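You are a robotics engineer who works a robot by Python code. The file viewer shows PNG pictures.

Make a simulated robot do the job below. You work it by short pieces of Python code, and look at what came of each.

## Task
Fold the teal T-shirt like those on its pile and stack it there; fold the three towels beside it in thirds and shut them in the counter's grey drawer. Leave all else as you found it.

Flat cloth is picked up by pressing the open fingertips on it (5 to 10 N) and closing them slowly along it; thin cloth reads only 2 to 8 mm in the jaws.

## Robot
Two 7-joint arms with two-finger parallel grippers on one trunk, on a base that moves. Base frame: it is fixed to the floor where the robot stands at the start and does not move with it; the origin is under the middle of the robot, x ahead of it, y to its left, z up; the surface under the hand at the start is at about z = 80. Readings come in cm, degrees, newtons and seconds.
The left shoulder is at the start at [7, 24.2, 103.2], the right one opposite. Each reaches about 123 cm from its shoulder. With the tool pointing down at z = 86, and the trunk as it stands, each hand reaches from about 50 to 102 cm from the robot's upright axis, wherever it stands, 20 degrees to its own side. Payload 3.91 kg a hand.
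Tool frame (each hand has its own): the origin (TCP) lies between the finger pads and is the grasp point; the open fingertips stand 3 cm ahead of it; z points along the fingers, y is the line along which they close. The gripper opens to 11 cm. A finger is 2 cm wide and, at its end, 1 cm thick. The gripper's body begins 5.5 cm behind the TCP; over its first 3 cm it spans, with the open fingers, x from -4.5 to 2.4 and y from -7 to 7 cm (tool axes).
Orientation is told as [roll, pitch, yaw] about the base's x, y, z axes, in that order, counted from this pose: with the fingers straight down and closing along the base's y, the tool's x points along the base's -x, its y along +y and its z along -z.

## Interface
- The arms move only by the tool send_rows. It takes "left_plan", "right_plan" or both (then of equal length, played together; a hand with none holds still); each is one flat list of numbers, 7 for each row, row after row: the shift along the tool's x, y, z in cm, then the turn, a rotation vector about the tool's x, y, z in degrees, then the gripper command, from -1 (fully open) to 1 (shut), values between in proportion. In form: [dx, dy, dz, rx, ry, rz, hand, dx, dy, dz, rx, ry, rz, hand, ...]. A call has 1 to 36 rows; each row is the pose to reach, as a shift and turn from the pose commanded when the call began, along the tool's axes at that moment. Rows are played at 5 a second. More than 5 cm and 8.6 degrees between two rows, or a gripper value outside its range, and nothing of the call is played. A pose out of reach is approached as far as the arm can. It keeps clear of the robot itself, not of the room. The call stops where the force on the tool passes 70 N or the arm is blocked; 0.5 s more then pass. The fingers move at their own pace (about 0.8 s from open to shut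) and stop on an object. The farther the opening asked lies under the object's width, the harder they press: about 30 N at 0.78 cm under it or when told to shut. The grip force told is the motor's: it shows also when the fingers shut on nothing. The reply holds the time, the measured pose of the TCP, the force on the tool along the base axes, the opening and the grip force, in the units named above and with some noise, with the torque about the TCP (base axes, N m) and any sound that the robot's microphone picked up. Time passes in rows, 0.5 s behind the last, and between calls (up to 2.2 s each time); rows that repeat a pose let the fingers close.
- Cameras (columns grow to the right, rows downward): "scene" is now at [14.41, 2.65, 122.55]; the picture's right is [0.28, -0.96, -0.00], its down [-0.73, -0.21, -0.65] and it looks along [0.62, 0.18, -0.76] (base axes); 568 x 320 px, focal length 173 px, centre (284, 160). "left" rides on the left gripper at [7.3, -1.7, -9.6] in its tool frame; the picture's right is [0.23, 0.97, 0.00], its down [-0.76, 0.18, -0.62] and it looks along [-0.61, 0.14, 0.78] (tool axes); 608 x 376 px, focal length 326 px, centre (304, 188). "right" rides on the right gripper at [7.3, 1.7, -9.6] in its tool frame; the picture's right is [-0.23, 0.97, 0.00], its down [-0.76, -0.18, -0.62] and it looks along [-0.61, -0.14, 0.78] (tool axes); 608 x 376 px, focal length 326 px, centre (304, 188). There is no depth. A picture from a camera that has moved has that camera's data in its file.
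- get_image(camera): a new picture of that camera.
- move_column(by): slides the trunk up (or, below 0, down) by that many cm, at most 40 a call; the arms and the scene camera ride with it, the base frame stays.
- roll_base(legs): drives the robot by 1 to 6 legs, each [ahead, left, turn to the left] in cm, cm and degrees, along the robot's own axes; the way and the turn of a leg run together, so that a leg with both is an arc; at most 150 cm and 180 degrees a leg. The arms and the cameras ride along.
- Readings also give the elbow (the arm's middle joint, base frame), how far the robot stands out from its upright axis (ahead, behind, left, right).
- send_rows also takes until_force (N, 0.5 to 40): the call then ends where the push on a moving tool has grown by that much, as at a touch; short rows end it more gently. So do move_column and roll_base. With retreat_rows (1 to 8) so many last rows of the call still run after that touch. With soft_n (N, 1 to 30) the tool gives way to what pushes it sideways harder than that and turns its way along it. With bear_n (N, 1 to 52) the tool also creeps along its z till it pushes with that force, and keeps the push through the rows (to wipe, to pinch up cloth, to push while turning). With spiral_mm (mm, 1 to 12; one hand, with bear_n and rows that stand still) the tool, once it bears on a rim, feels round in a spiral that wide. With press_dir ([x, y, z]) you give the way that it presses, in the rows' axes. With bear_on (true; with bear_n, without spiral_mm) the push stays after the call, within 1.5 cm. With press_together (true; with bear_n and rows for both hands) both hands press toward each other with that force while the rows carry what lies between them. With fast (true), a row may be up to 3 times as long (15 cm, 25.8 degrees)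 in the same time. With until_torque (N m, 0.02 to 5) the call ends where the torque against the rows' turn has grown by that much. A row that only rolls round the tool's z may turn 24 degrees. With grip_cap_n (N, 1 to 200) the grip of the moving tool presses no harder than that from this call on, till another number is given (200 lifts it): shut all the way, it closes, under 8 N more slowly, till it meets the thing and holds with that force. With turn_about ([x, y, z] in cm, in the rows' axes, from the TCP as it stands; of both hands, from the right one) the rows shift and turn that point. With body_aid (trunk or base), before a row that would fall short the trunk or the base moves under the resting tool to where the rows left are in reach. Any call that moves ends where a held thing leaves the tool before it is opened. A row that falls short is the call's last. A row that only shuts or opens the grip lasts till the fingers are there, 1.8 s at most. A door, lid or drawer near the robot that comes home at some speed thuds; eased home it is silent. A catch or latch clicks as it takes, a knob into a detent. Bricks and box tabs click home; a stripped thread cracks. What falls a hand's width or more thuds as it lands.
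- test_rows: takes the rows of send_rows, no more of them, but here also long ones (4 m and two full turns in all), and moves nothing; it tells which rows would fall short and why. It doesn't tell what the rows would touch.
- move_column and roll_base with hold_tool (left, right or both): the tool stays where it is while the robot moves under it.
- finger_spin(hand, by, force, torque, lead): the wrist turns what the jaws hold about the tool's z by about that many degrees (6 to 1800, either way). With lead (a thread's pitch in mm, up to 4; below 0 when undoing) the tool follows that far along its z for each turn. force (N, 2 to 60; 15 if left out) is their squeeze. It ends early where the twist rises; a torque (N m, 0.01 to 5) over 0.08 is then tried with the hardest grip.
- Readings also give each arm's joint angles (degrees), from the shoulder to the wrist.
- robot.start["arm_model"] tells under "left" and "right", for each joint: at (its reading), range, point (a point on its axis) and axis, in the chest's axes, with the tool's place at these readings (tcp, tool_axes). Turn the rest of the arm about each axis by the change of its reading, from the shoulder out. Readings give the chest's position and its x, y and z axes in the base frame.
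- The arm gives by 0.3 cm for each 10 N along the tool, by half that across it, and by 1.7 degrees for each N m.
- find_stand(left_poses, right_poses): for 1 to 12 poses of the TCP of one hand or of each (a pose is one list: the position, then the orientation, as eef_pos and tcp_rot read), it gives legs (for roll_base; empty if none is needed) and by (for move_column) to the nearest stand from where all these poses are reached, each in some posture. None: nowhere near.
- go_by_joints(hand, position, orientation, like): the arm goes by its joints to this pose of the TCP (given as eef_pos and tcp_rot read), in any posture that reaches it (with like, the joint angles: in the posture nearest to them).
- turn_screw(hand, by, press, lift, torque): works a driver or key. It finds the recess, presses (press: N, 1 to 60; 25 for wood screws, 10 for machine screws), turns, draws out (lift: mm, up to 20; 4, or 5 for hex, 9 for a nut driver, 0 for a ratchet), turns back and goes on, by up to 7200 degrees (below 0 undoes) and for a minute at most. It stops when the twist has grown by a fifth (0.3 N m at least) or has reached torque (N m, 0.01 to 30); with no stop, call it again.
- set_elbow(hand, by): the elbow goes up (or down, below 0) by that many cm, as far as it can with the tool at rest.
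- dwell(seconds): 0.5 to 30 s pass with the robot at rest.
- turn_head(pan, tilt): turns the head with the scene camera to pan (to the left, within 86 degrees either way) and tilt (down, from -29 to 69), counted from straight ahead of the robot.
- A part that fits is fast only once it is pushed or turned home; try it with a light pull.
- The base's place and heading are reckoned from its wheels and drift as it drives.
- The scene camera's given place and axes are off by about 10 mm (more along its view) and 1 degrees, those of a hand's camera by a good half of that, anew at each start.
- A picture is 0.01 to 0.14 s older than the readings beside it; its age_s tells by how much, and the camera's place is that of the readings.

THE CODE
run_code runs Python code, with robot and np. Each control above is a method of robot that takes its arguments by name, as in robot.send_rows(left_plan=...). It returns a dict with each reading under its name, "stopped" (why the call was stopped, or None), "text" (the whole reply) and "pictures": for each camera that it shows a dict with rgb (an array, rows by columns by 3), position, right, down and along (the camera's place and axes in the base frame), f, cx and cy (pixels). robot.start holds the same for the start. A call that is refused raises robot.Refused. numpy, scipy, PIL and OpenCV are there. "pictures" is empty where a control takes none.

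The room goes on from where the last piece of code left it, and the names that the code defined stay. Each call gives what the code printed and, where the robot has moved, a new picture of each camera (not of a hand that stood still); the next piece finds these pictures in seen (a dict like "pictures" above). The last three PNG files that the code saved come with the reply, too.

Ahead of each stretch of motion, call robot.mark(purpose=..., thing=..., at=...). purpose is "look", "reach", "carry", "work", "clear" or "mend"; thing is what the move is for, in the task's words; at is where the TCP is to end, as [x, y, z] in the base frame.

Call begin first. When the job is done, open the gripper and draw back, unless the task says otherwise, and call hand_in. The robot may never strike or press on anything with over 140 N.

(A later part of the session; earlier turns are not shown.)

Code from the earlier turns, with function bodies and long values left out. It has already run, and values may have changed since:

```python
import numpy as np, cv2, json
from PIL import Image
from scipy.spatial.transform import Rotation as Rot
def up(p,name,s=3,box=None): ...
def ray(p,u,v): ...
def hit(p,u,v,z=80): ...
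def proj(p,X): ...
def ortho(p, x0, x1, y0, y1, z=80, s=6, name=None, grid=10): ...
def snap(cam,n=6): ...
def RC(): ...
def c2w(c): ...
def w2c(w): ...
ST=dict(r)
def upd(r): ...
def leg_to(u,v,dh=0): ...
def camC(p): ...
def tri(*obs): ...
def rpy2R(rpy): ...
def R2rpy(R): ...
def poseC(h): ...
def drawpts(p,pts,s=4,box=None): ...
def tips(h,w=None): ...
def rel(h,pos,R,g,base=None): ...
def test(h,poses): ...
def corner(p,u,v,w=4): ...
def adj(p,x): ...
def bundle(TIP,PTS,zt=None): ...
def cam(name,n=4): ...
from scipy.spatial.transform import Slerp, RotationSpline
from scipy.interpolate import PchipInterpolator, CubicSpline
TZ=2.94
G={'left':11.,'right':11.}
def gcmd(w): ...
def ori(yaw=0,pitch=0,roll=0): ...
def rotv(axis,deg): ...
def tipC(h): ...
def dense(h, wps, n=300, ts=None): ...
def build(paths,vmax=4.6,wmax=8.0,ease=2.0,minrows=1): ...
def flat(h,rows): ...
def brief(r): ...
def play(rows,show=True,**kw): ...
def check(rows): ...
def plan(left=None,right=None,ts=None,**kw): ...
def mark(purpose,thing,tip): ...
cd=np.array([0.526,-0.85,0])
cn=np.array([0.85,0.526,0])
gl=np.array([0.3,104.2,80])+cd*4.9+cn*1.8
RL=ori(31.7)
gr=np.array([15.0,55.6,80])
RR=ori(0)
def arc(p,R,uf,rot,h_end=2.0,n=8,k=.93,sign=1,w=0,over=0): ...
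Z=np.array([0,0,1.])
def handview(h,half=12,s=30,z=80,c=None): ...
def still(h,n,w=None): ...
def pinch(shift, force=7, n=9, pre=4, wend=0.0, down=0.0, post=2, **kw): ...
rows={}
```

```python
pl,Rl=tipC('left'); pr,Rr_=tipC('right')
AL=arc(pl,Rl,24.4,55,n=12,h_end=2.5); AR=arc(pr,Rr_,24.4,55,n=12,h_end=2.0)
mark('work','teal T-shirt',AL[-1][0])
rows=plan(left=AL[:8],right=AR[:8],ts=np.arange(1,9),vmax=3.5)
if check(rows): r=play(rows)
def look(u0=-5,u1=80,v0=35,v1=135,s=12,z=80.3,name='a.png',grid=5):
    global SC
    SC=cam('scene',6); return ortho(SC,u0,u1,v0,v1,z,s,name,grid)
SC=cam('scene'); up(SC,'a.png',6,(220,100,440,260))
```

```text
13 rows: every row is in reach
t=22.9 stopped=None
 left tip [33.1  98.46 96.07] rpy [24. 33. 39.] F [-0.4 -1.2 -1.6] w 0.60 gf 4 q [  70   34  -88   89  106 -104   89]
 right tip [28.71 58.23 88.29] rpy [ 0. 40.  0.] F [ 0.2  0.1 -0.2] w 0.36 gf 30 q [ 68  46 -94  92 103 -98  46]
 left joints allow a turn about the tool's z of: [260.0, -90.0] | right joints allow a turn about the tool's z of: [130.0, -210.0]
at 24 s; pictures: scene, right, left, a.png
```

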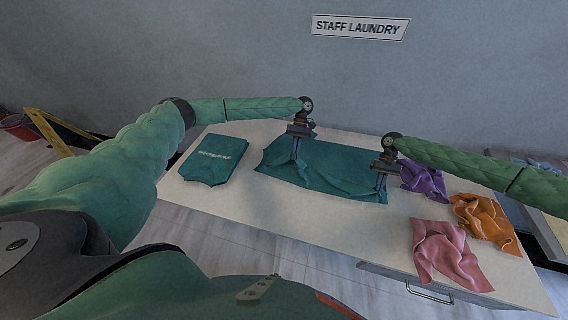

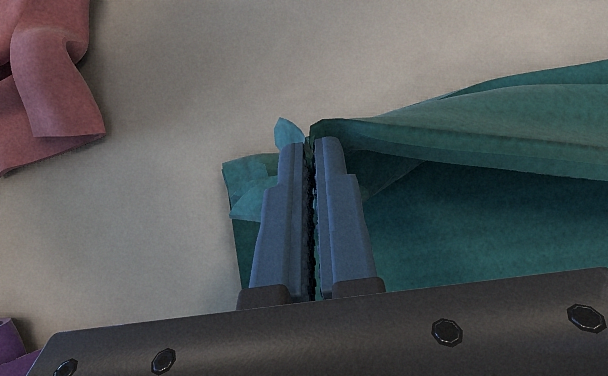

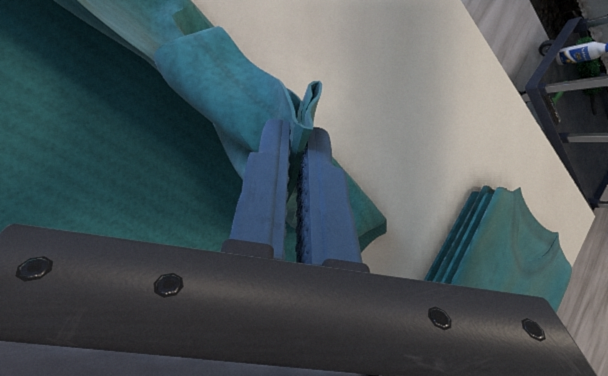

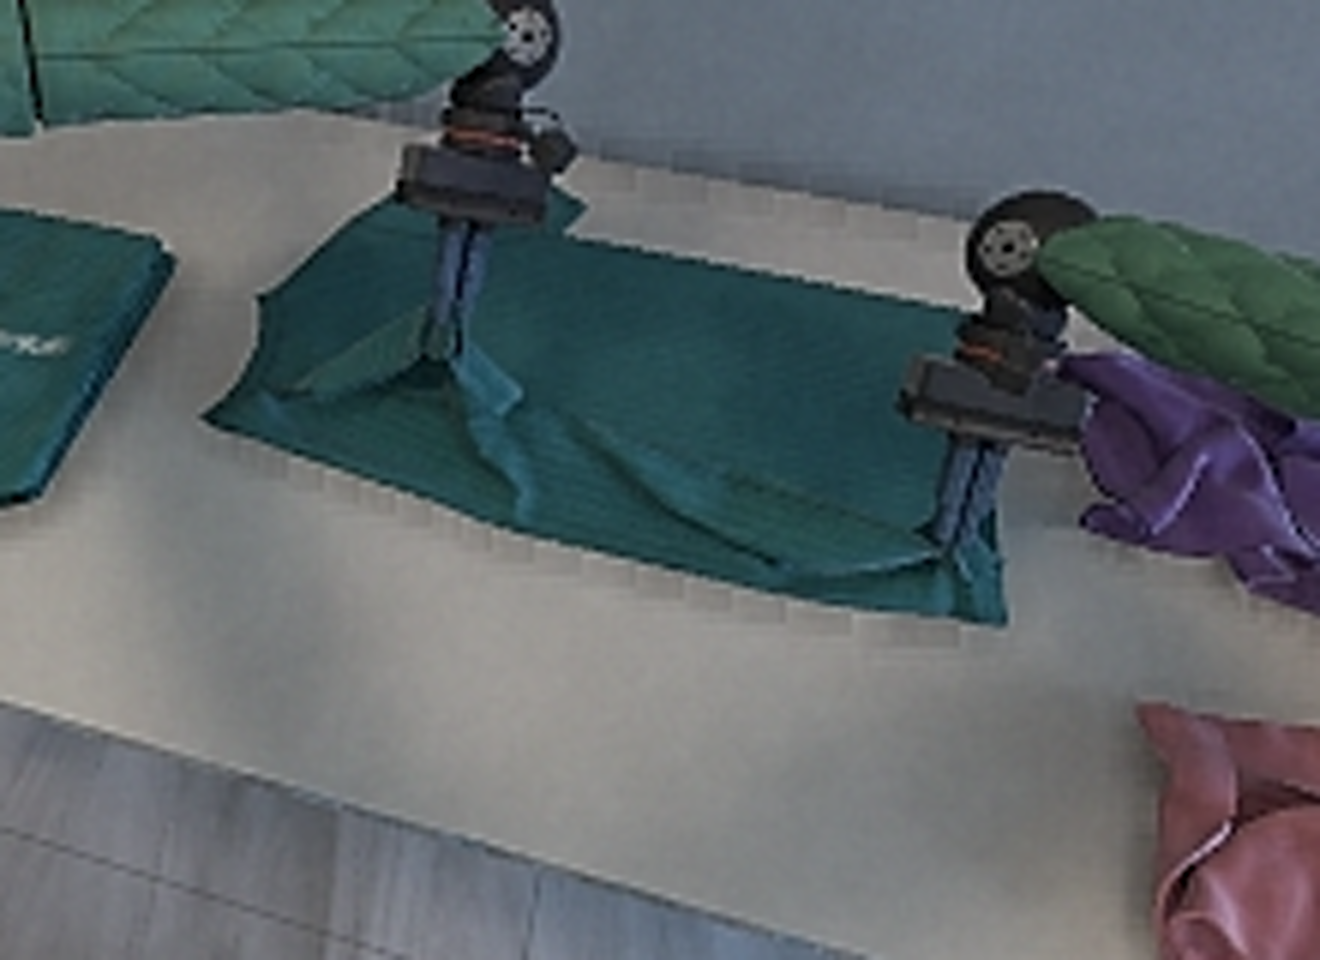

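```python
EL=[(p+[0,1.0*(i+1)/4,0],R,w) for i,(p,R,w) in enumerate(AL[8:])]
ER=[(p+[1.2*(i+1)/4,-1.5*(i+1)/4,0.8*(i+1)/4],R,w) for i,(p,R,w) in enumerate(AR[8:])]
rows=plan(left=EL,right=ER,ts=np.arange(1,5),vmax=3.5)
if check(rows): r=play(rows)
look(); up(SC,'b.png',6,(220,100,440,260))
```

```text
8 rows: every row is in reach
t=25.8 stopped=None
 left tip [43.12 99.64 82.46] rpy [38. 44. 48.] F [-0.2 -2.1 -1.2] w 0.60 gf 3 q [  70   15 -103   46  116 -110   63]
 right tip [35.13 56.74 82.79] rpy [-1. 55. -1.] F [0.2 0.4 0.2] w 0.36 gf 30 q [  70   34 -105   67  114 -106   33]
 left joints allow a turn about the tool's z of: [230.0, -110.0] | right joints allow a turn about the tool's z of: [150.0, -200.0]
at 26 s; pictures: scene, right, left, a.png, b.png
```

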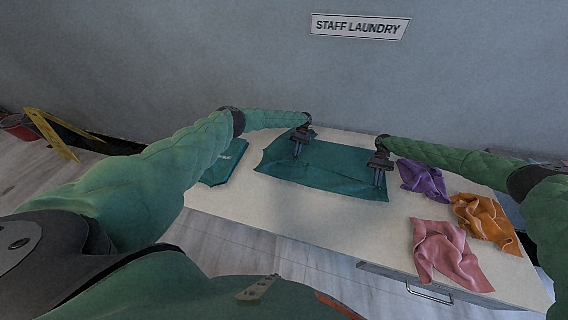

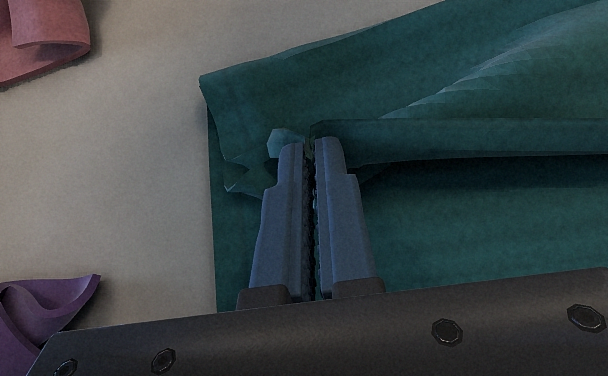

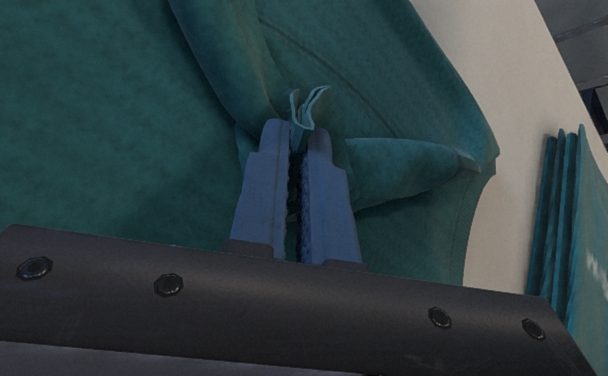

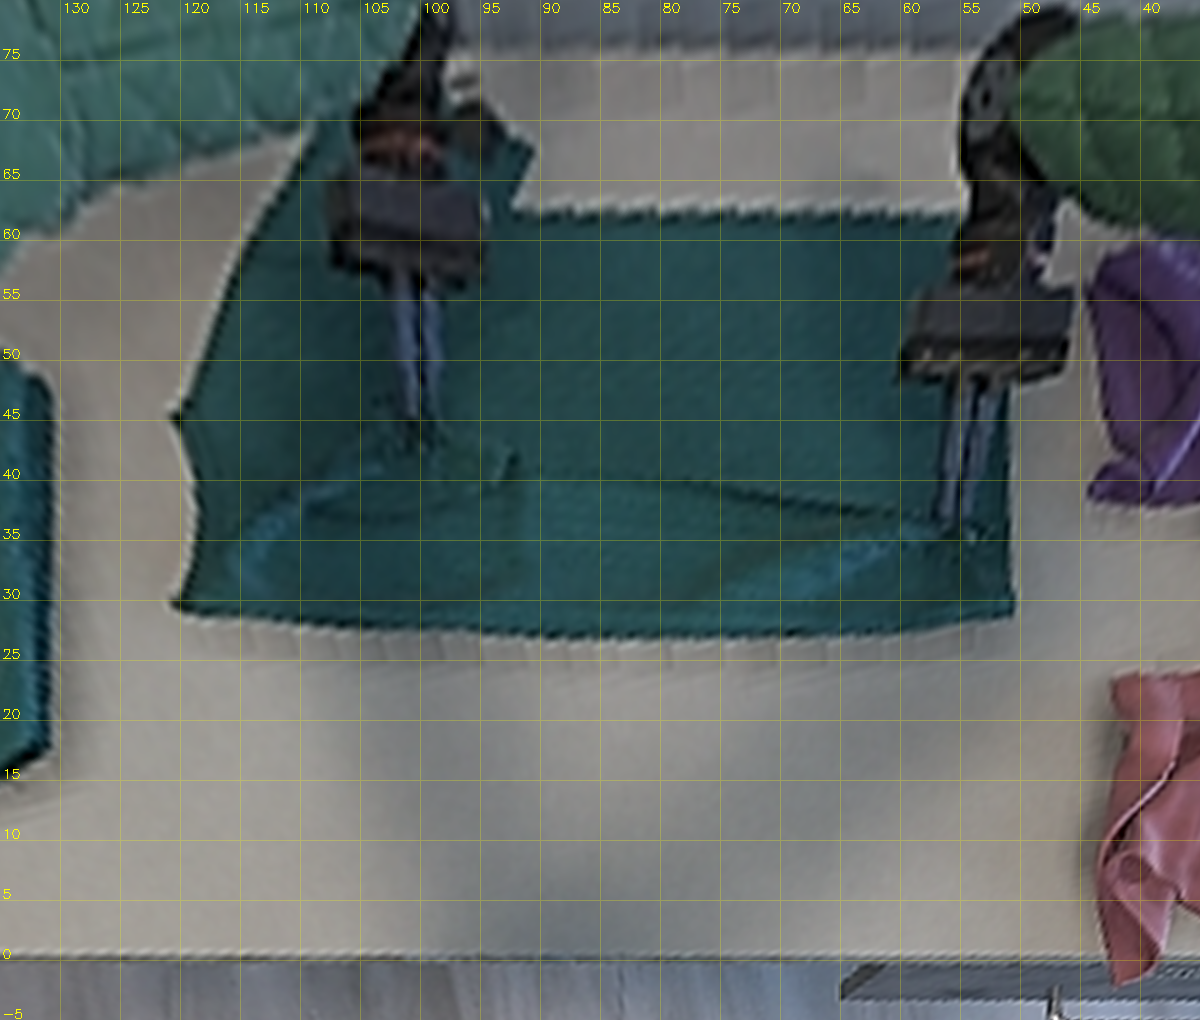

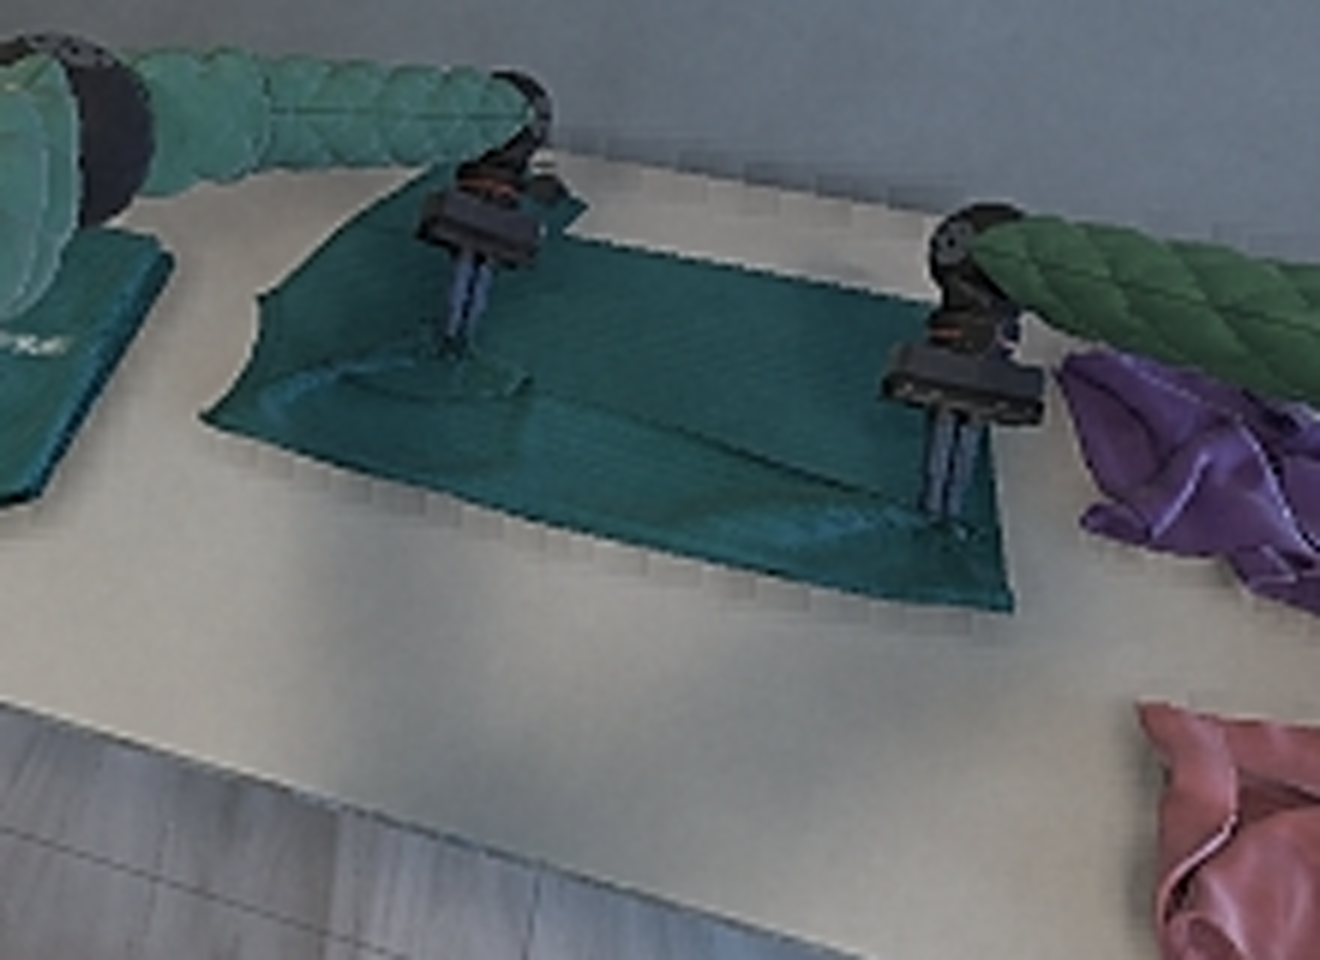

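```python
Lc=cam('left');Rc=cam('right')
a=ortho(Lc,10,50,85,130,80.8,17,None,5);b=ortho(Rc,10,50,42,87,80.8,17,None,5)
Image.fromarray(np.hstack([a,b])).save('a.png')
def gam(im,g=.6): return (255*(im/255.)**g).astype(np.uint8)
up(gam(Rc['rgb']),'b.png',3,(150,0,608,300)); up(gam(Lc['rgb']),'c.png',3,(130,0,608,300))
```

```text
at 26 s; pictures: a.png, b.png, c.png
```

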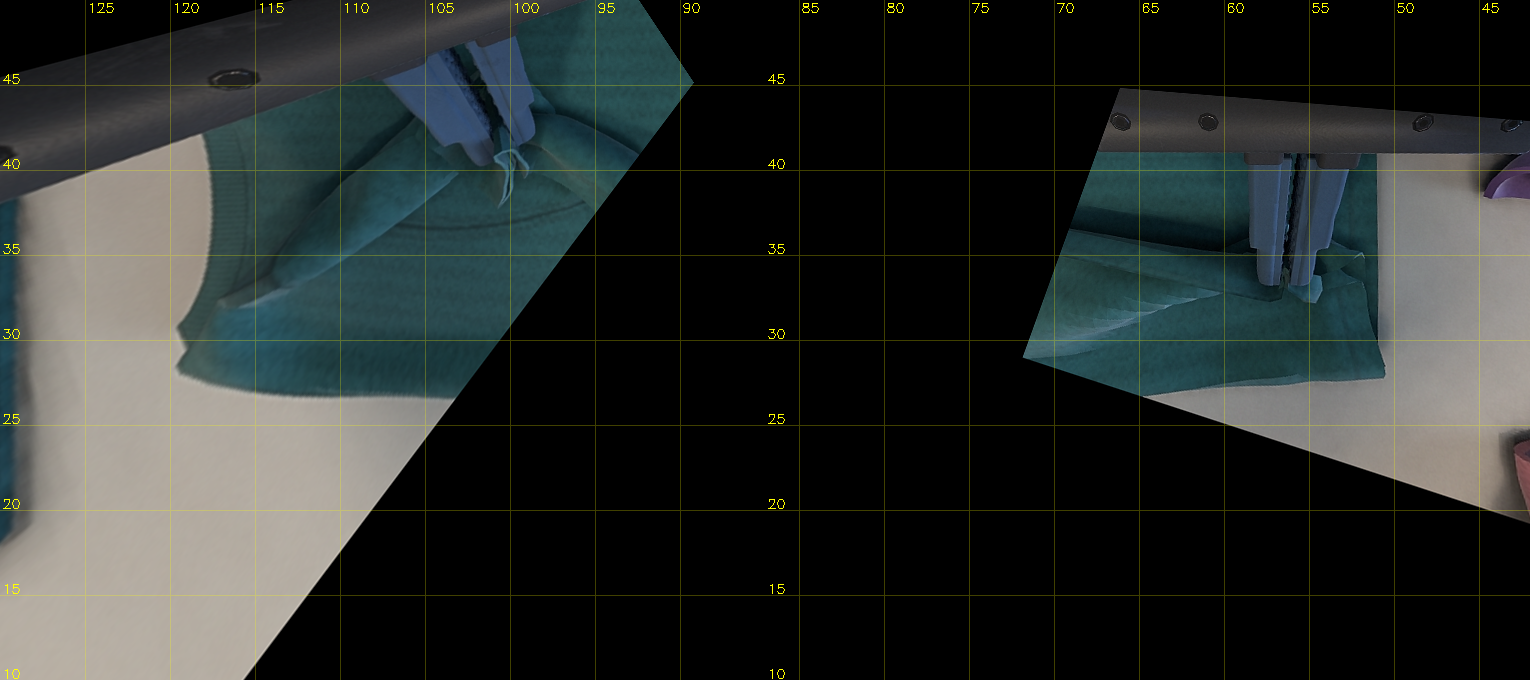

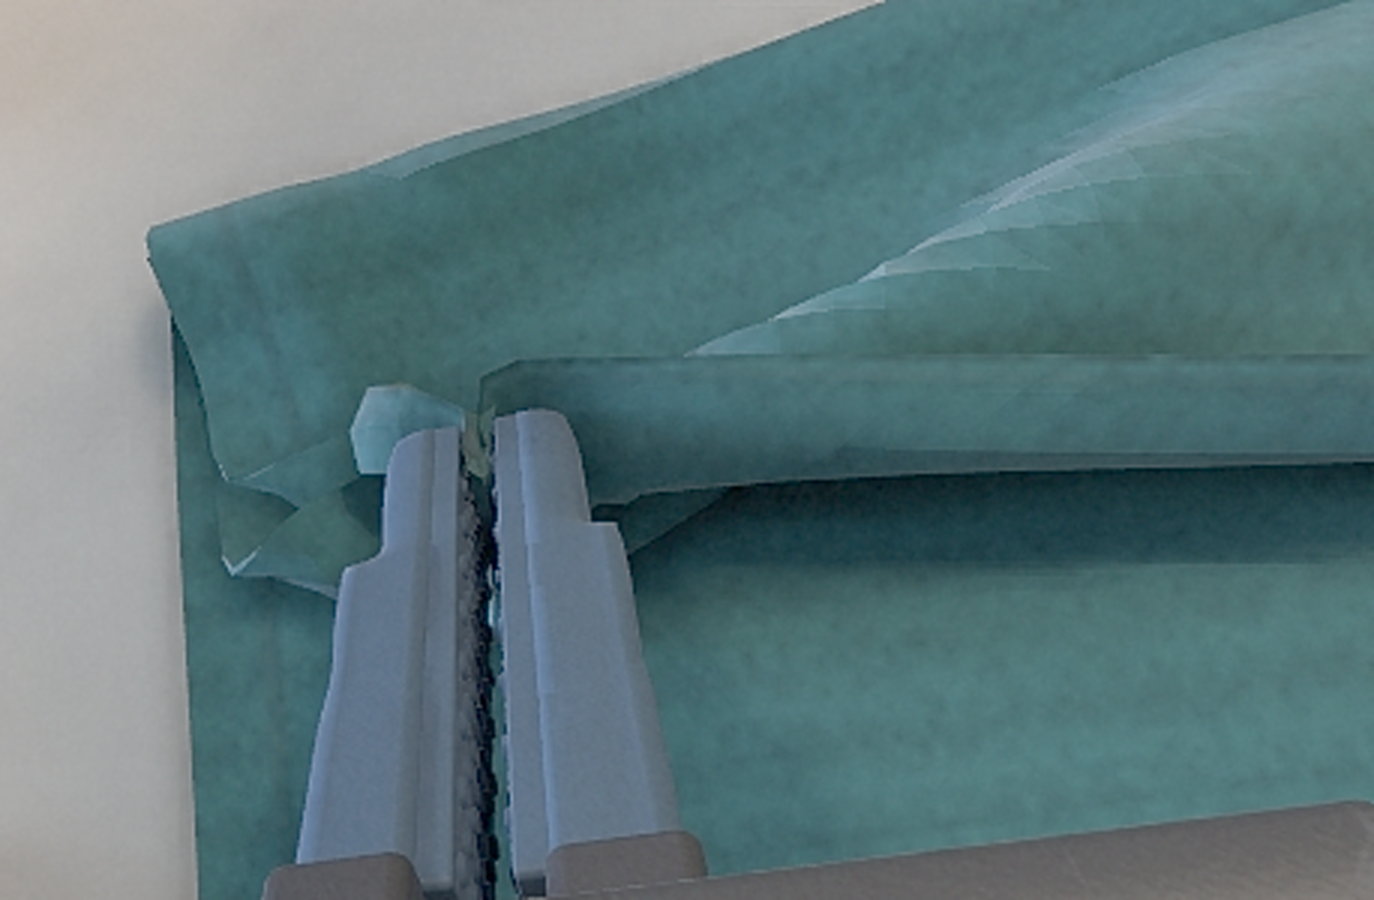

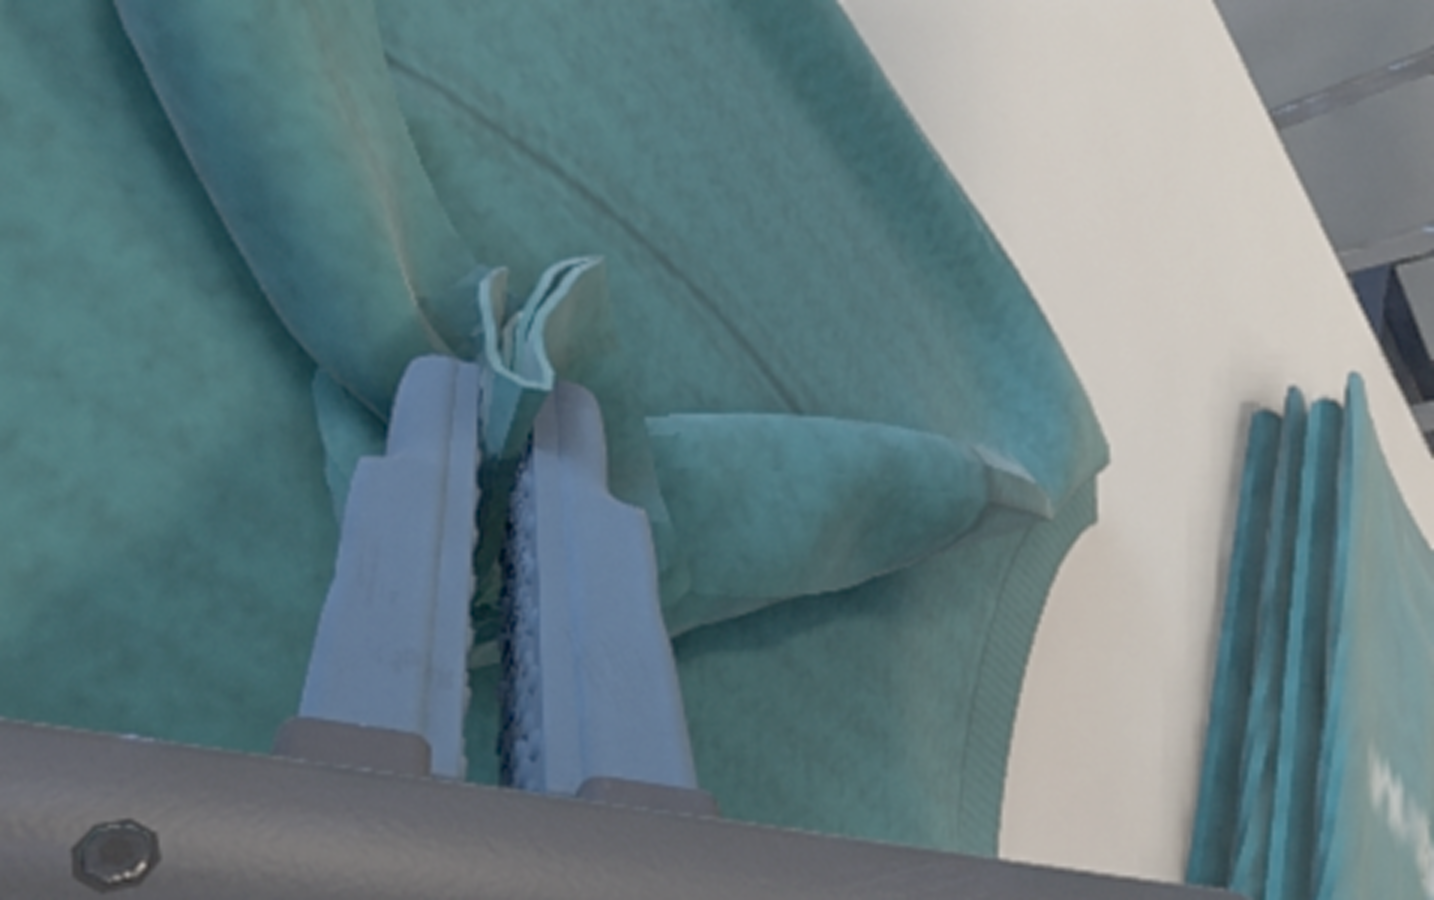

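```python
pl,Rl=tipC('left'); pr,Rr_=tipC('right')
Rm_l=rotv([0,1,0],-10)@Rl; Rm_r=rotv([0,1,0],-5)@Rr_
mark('mend','teal T-shirt',[38.5,100,82.5])
rows=plan(left=[([36,99.8,90],Rm_l,0),([28,100,93.5],Rm_l,0)],right=[([30.5,56.3,85.5],Rm_r,0),([25.5,56,86],Rm_r,0)],ts=[1,2],vmax=3)
if check(rows): r=play(rows)
Lc=cam('left');Rc=cam('right')
a=ortho(Lc,10,50,85,130,80.8,17,None,5);b=ortho(Rc,10,50,42,87,80.8,17,None,5)
Image.fromarray(np.hstack([a,b])).save('a.png'); look(name='b.png');
```

```text
9 rows: every row is in reach
t=29.2 stopped=None
 left tip [ 27.84 100.01  93.51] rpy [28. 37. 42.] F [-0.3 -2.2 -1.1] w 0.60 gf 4 q [  76   36 -101   93  115  -96   87]
 right tip [25.42 55.98 85.92] rpy [-0. 50. -0.] F [0.3 0.5 0.2] w 0.36 gf 30 q [  72   46 -105   89  111  -98   43]
 left joints allow a turn about the tool's z of: [260.0, -90.0] | right joints allow a turn about the tool's z of: [140.0, -210.0]
at 29 s; pictures: scene, right, left, a.png, b.png
```

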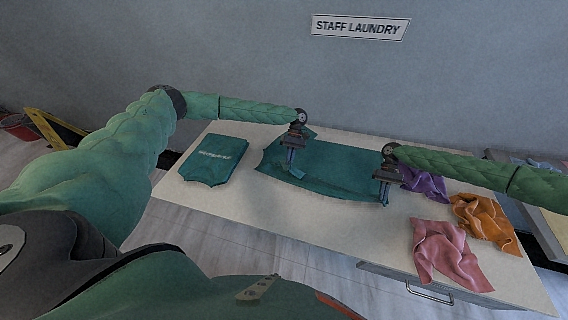

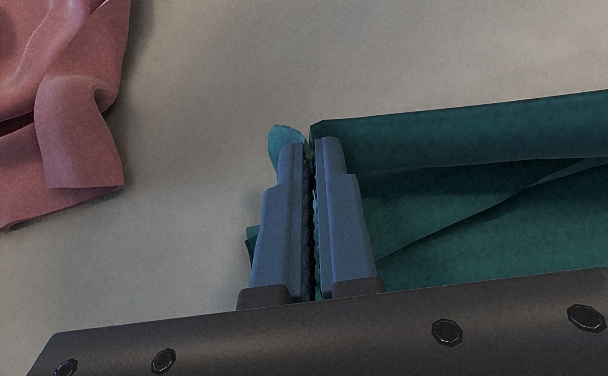

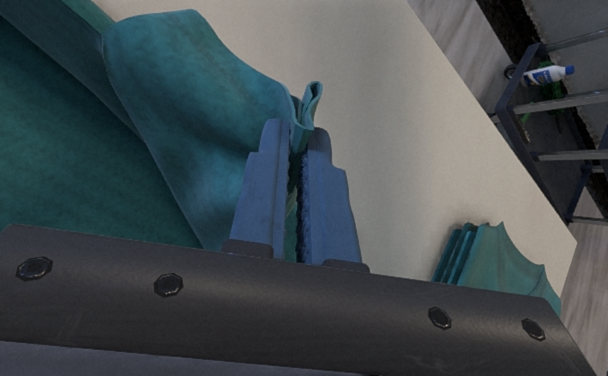

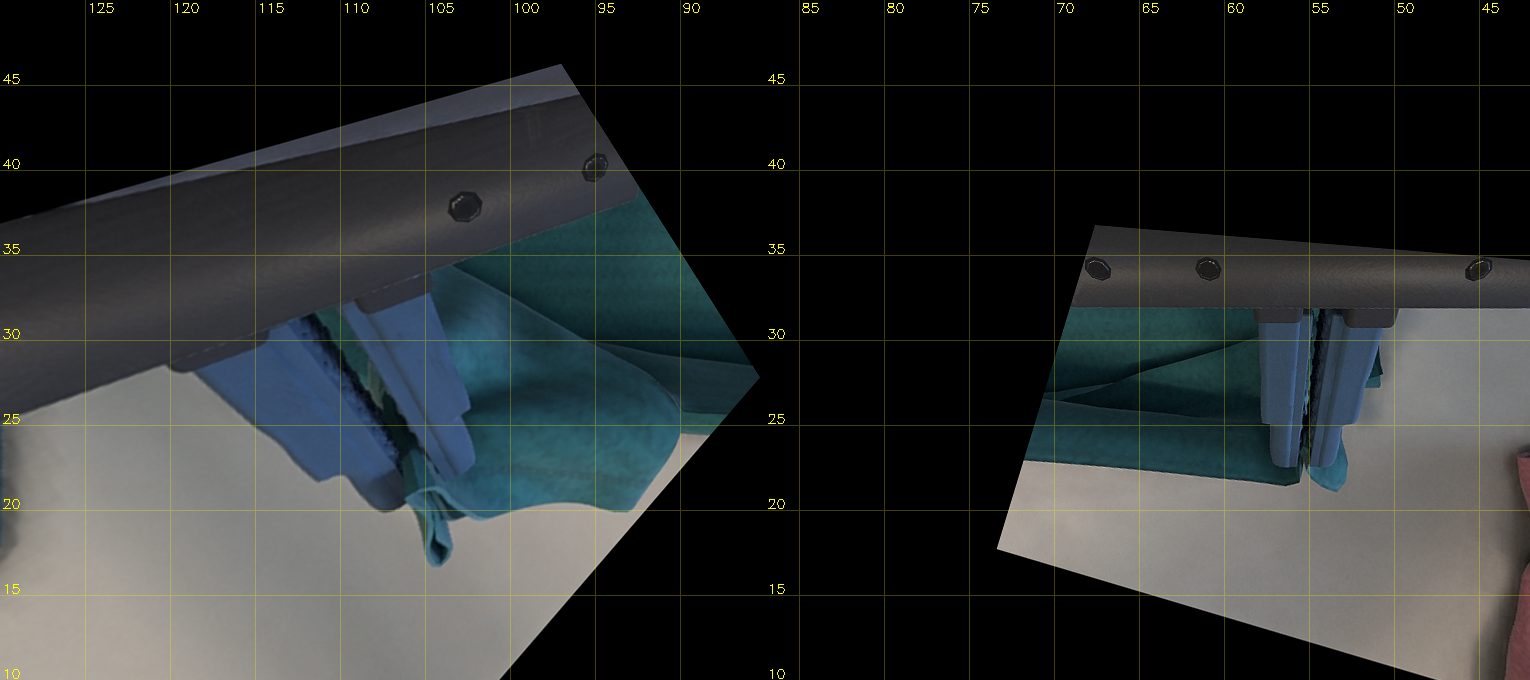

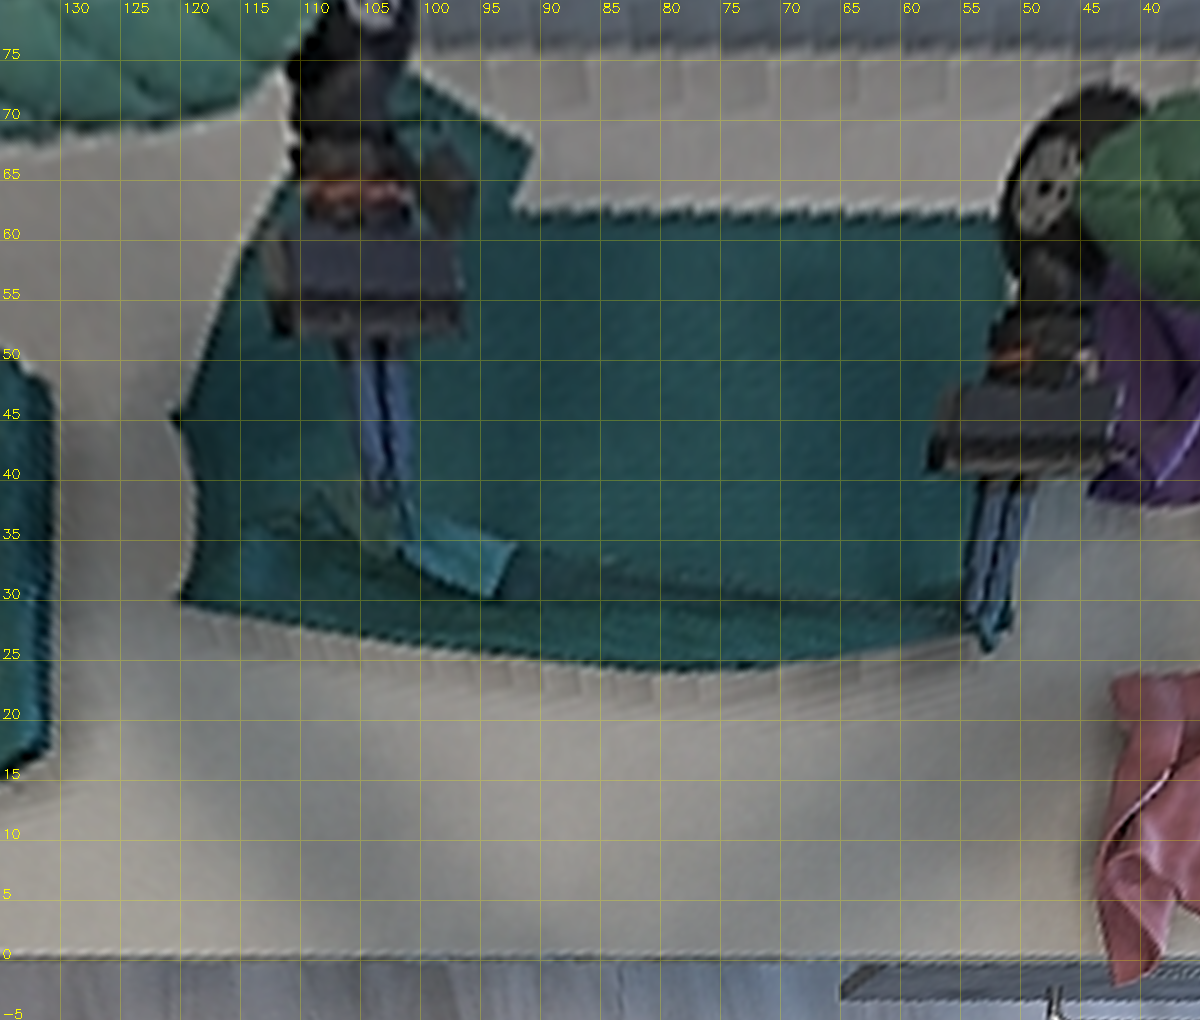

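```python
pl,Rl=tipC('left'); pr,Rr_=tipC('right')
Rm_l=rotv([0,1,0],-12)@Rl; Rm_r=rotv([0,1,0],-12)@Rr_
rows=plan(left=[([20,100.3,92.5],rotv([0,1,0],-6)@Rl,0),([13.5,100.5,89],Rm_l,0)],right=[([21.5,56.5,85.5],rotv([0,1,0],-6)@Rr_,0),([18.5,57,84],Rm_r,0)],ts=[1,2],vmax=3)
if check(rows): r=play(rows)
look(name='b.png'); up(gam(SC['rgb']),'a.png',6,(220,100,440,260))
```

```text
8 rows: every row is in reach
t=31.4 stopped=None
 left tip [ 13.47 100.48  88.95] rpy [19. 28. 37.] F [-0.  -1.1 -0.6] w 0.60 gf 3 q [  74   44 -106  115   99  -81  100]
 right tip [18.51 56.94 84.07] rpy [-0. 38. -0.] F [0.3 0.3 0.4] w 0.36 gf 30 q [  71   52 -106  104  100  -86   51]
 left joints allow a turn about the tool's z of: [270.0, -70.0] | right joints allow a turn about the tool's z of: [120.0, -220.0]
at 33 s; pictures: scene, right, left, b.png, a.png
```

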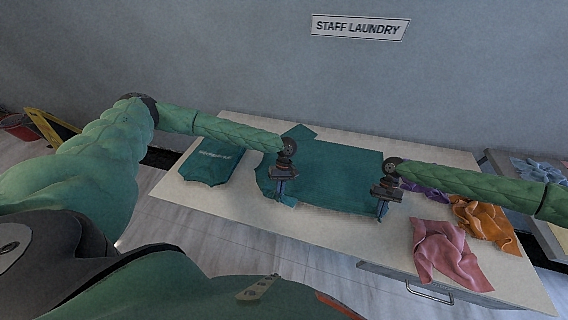

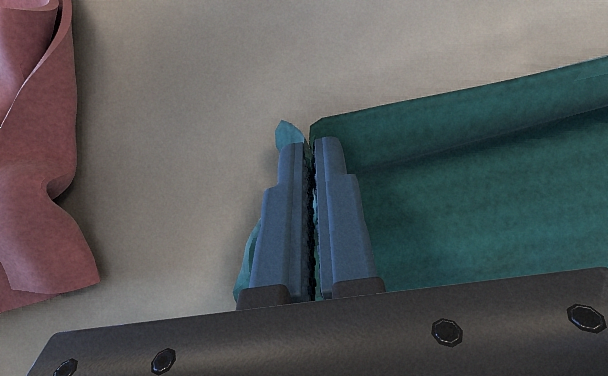

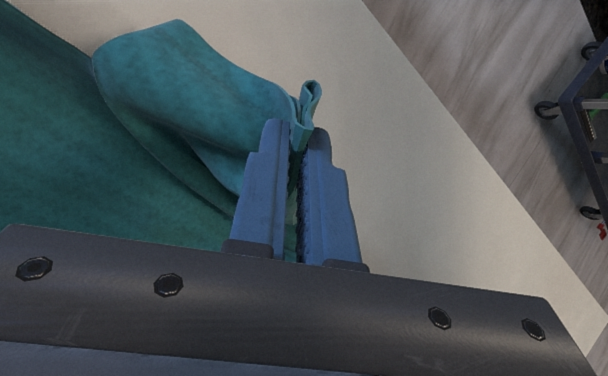

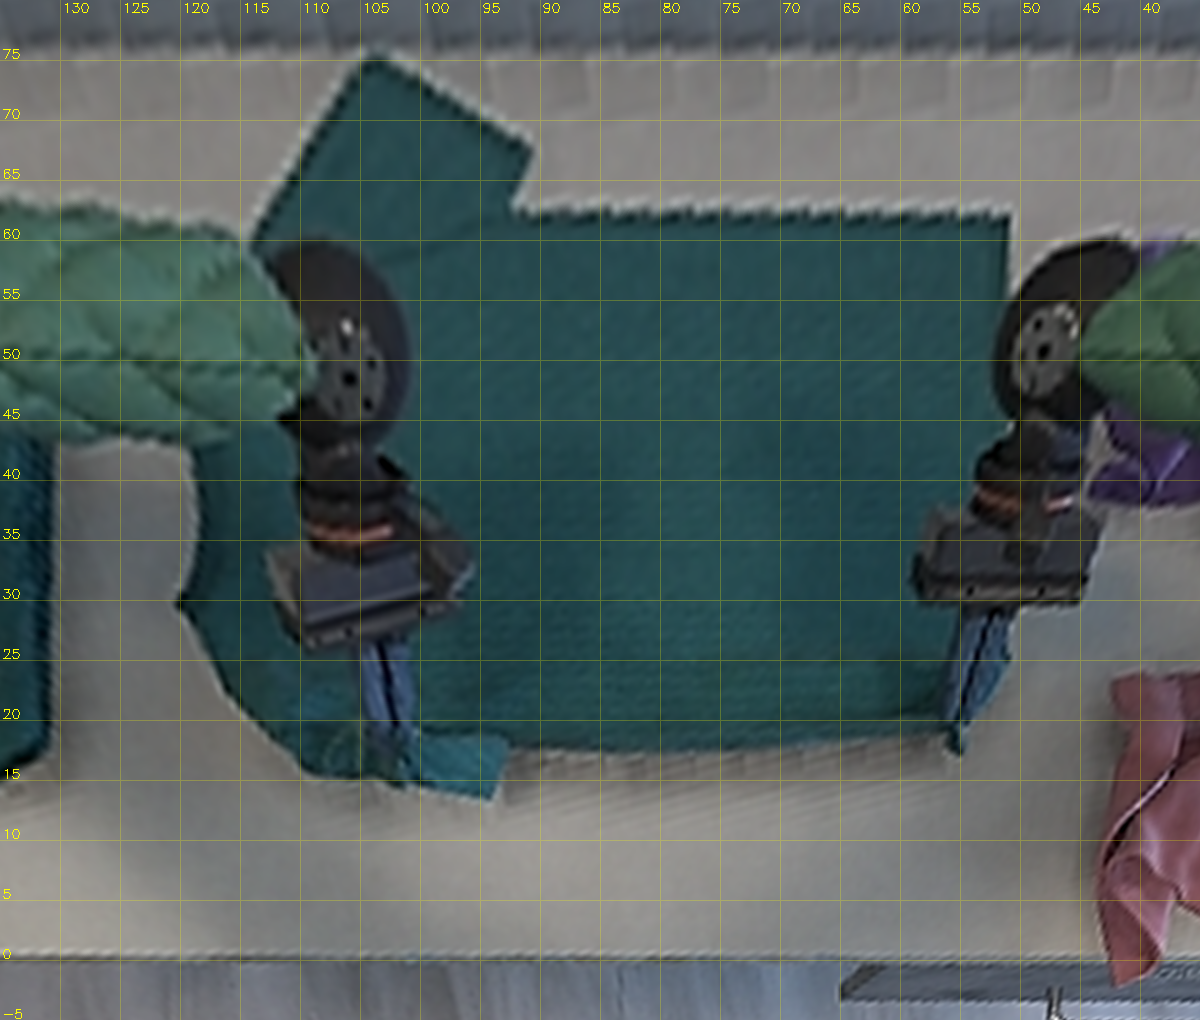

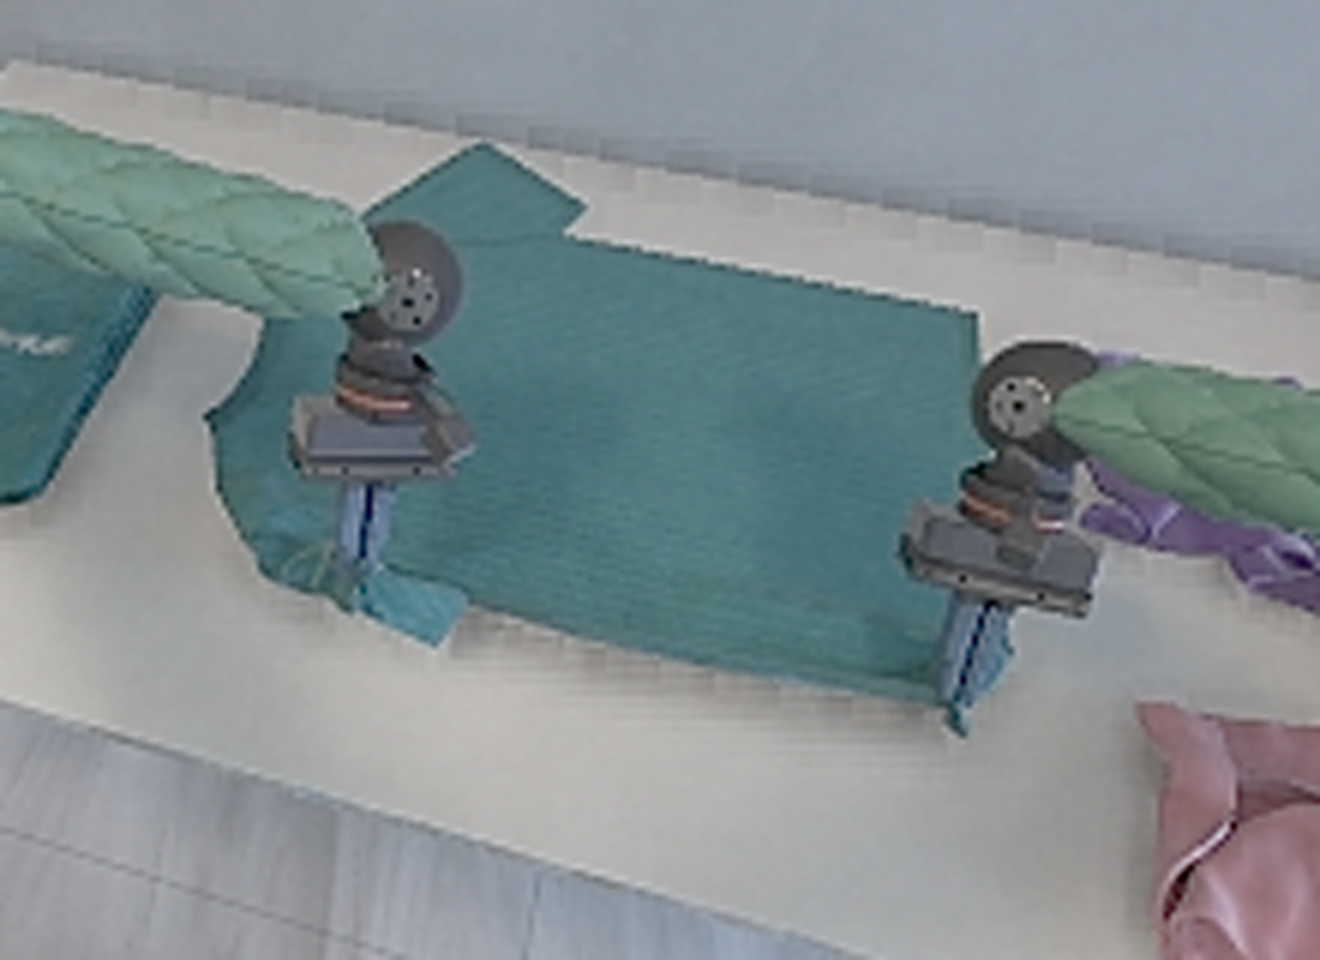

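```python
mark('work','teal T-shirt',[-4,98.8,83])
RL1=rotv([0,1,0],15)@RL; RR1=rotv([0,1,0],15)@RR
rows=plan(left=[([6.5,99,83.2],RL1,0),([-4.2,98.8,82.2],RL1,0)],right=[([15.3,58,82],RR1,0),([5,58,81.8],RR1,0)],ts=[1,2],vmax=2.5)
if check(rows):
    r=play(rows)
    look(-15,80,name='b.png'); up(gam(SC['rgb']),'a.png',6,(220,100,440,260))
```

```text
11 rows: every row is in reach
t=35.2 stopped=None
 left tip [-4.1  98.82 82.15] rpy [ 8. 13. 33.] F [ 0.2 -0.3 -0.2] w 0.60 gf 4 q [  64   46 -115  135   59  -73  128]
 right tip [ 4.95 57.99 81.71] rpy [ 0. 15. -0.] F [ 0.4 -0.2  0.1] w 0.36 gf 30 q [  66   62 -111  128   67  -70   71]
 left joints allow a turn about the tool's z of: [310.0, -50.0] | right joints allow a turn about the tool's z of: [100.0, -250.0]
at 35 s; pictures: scene, right, left, b.png, a.png
```

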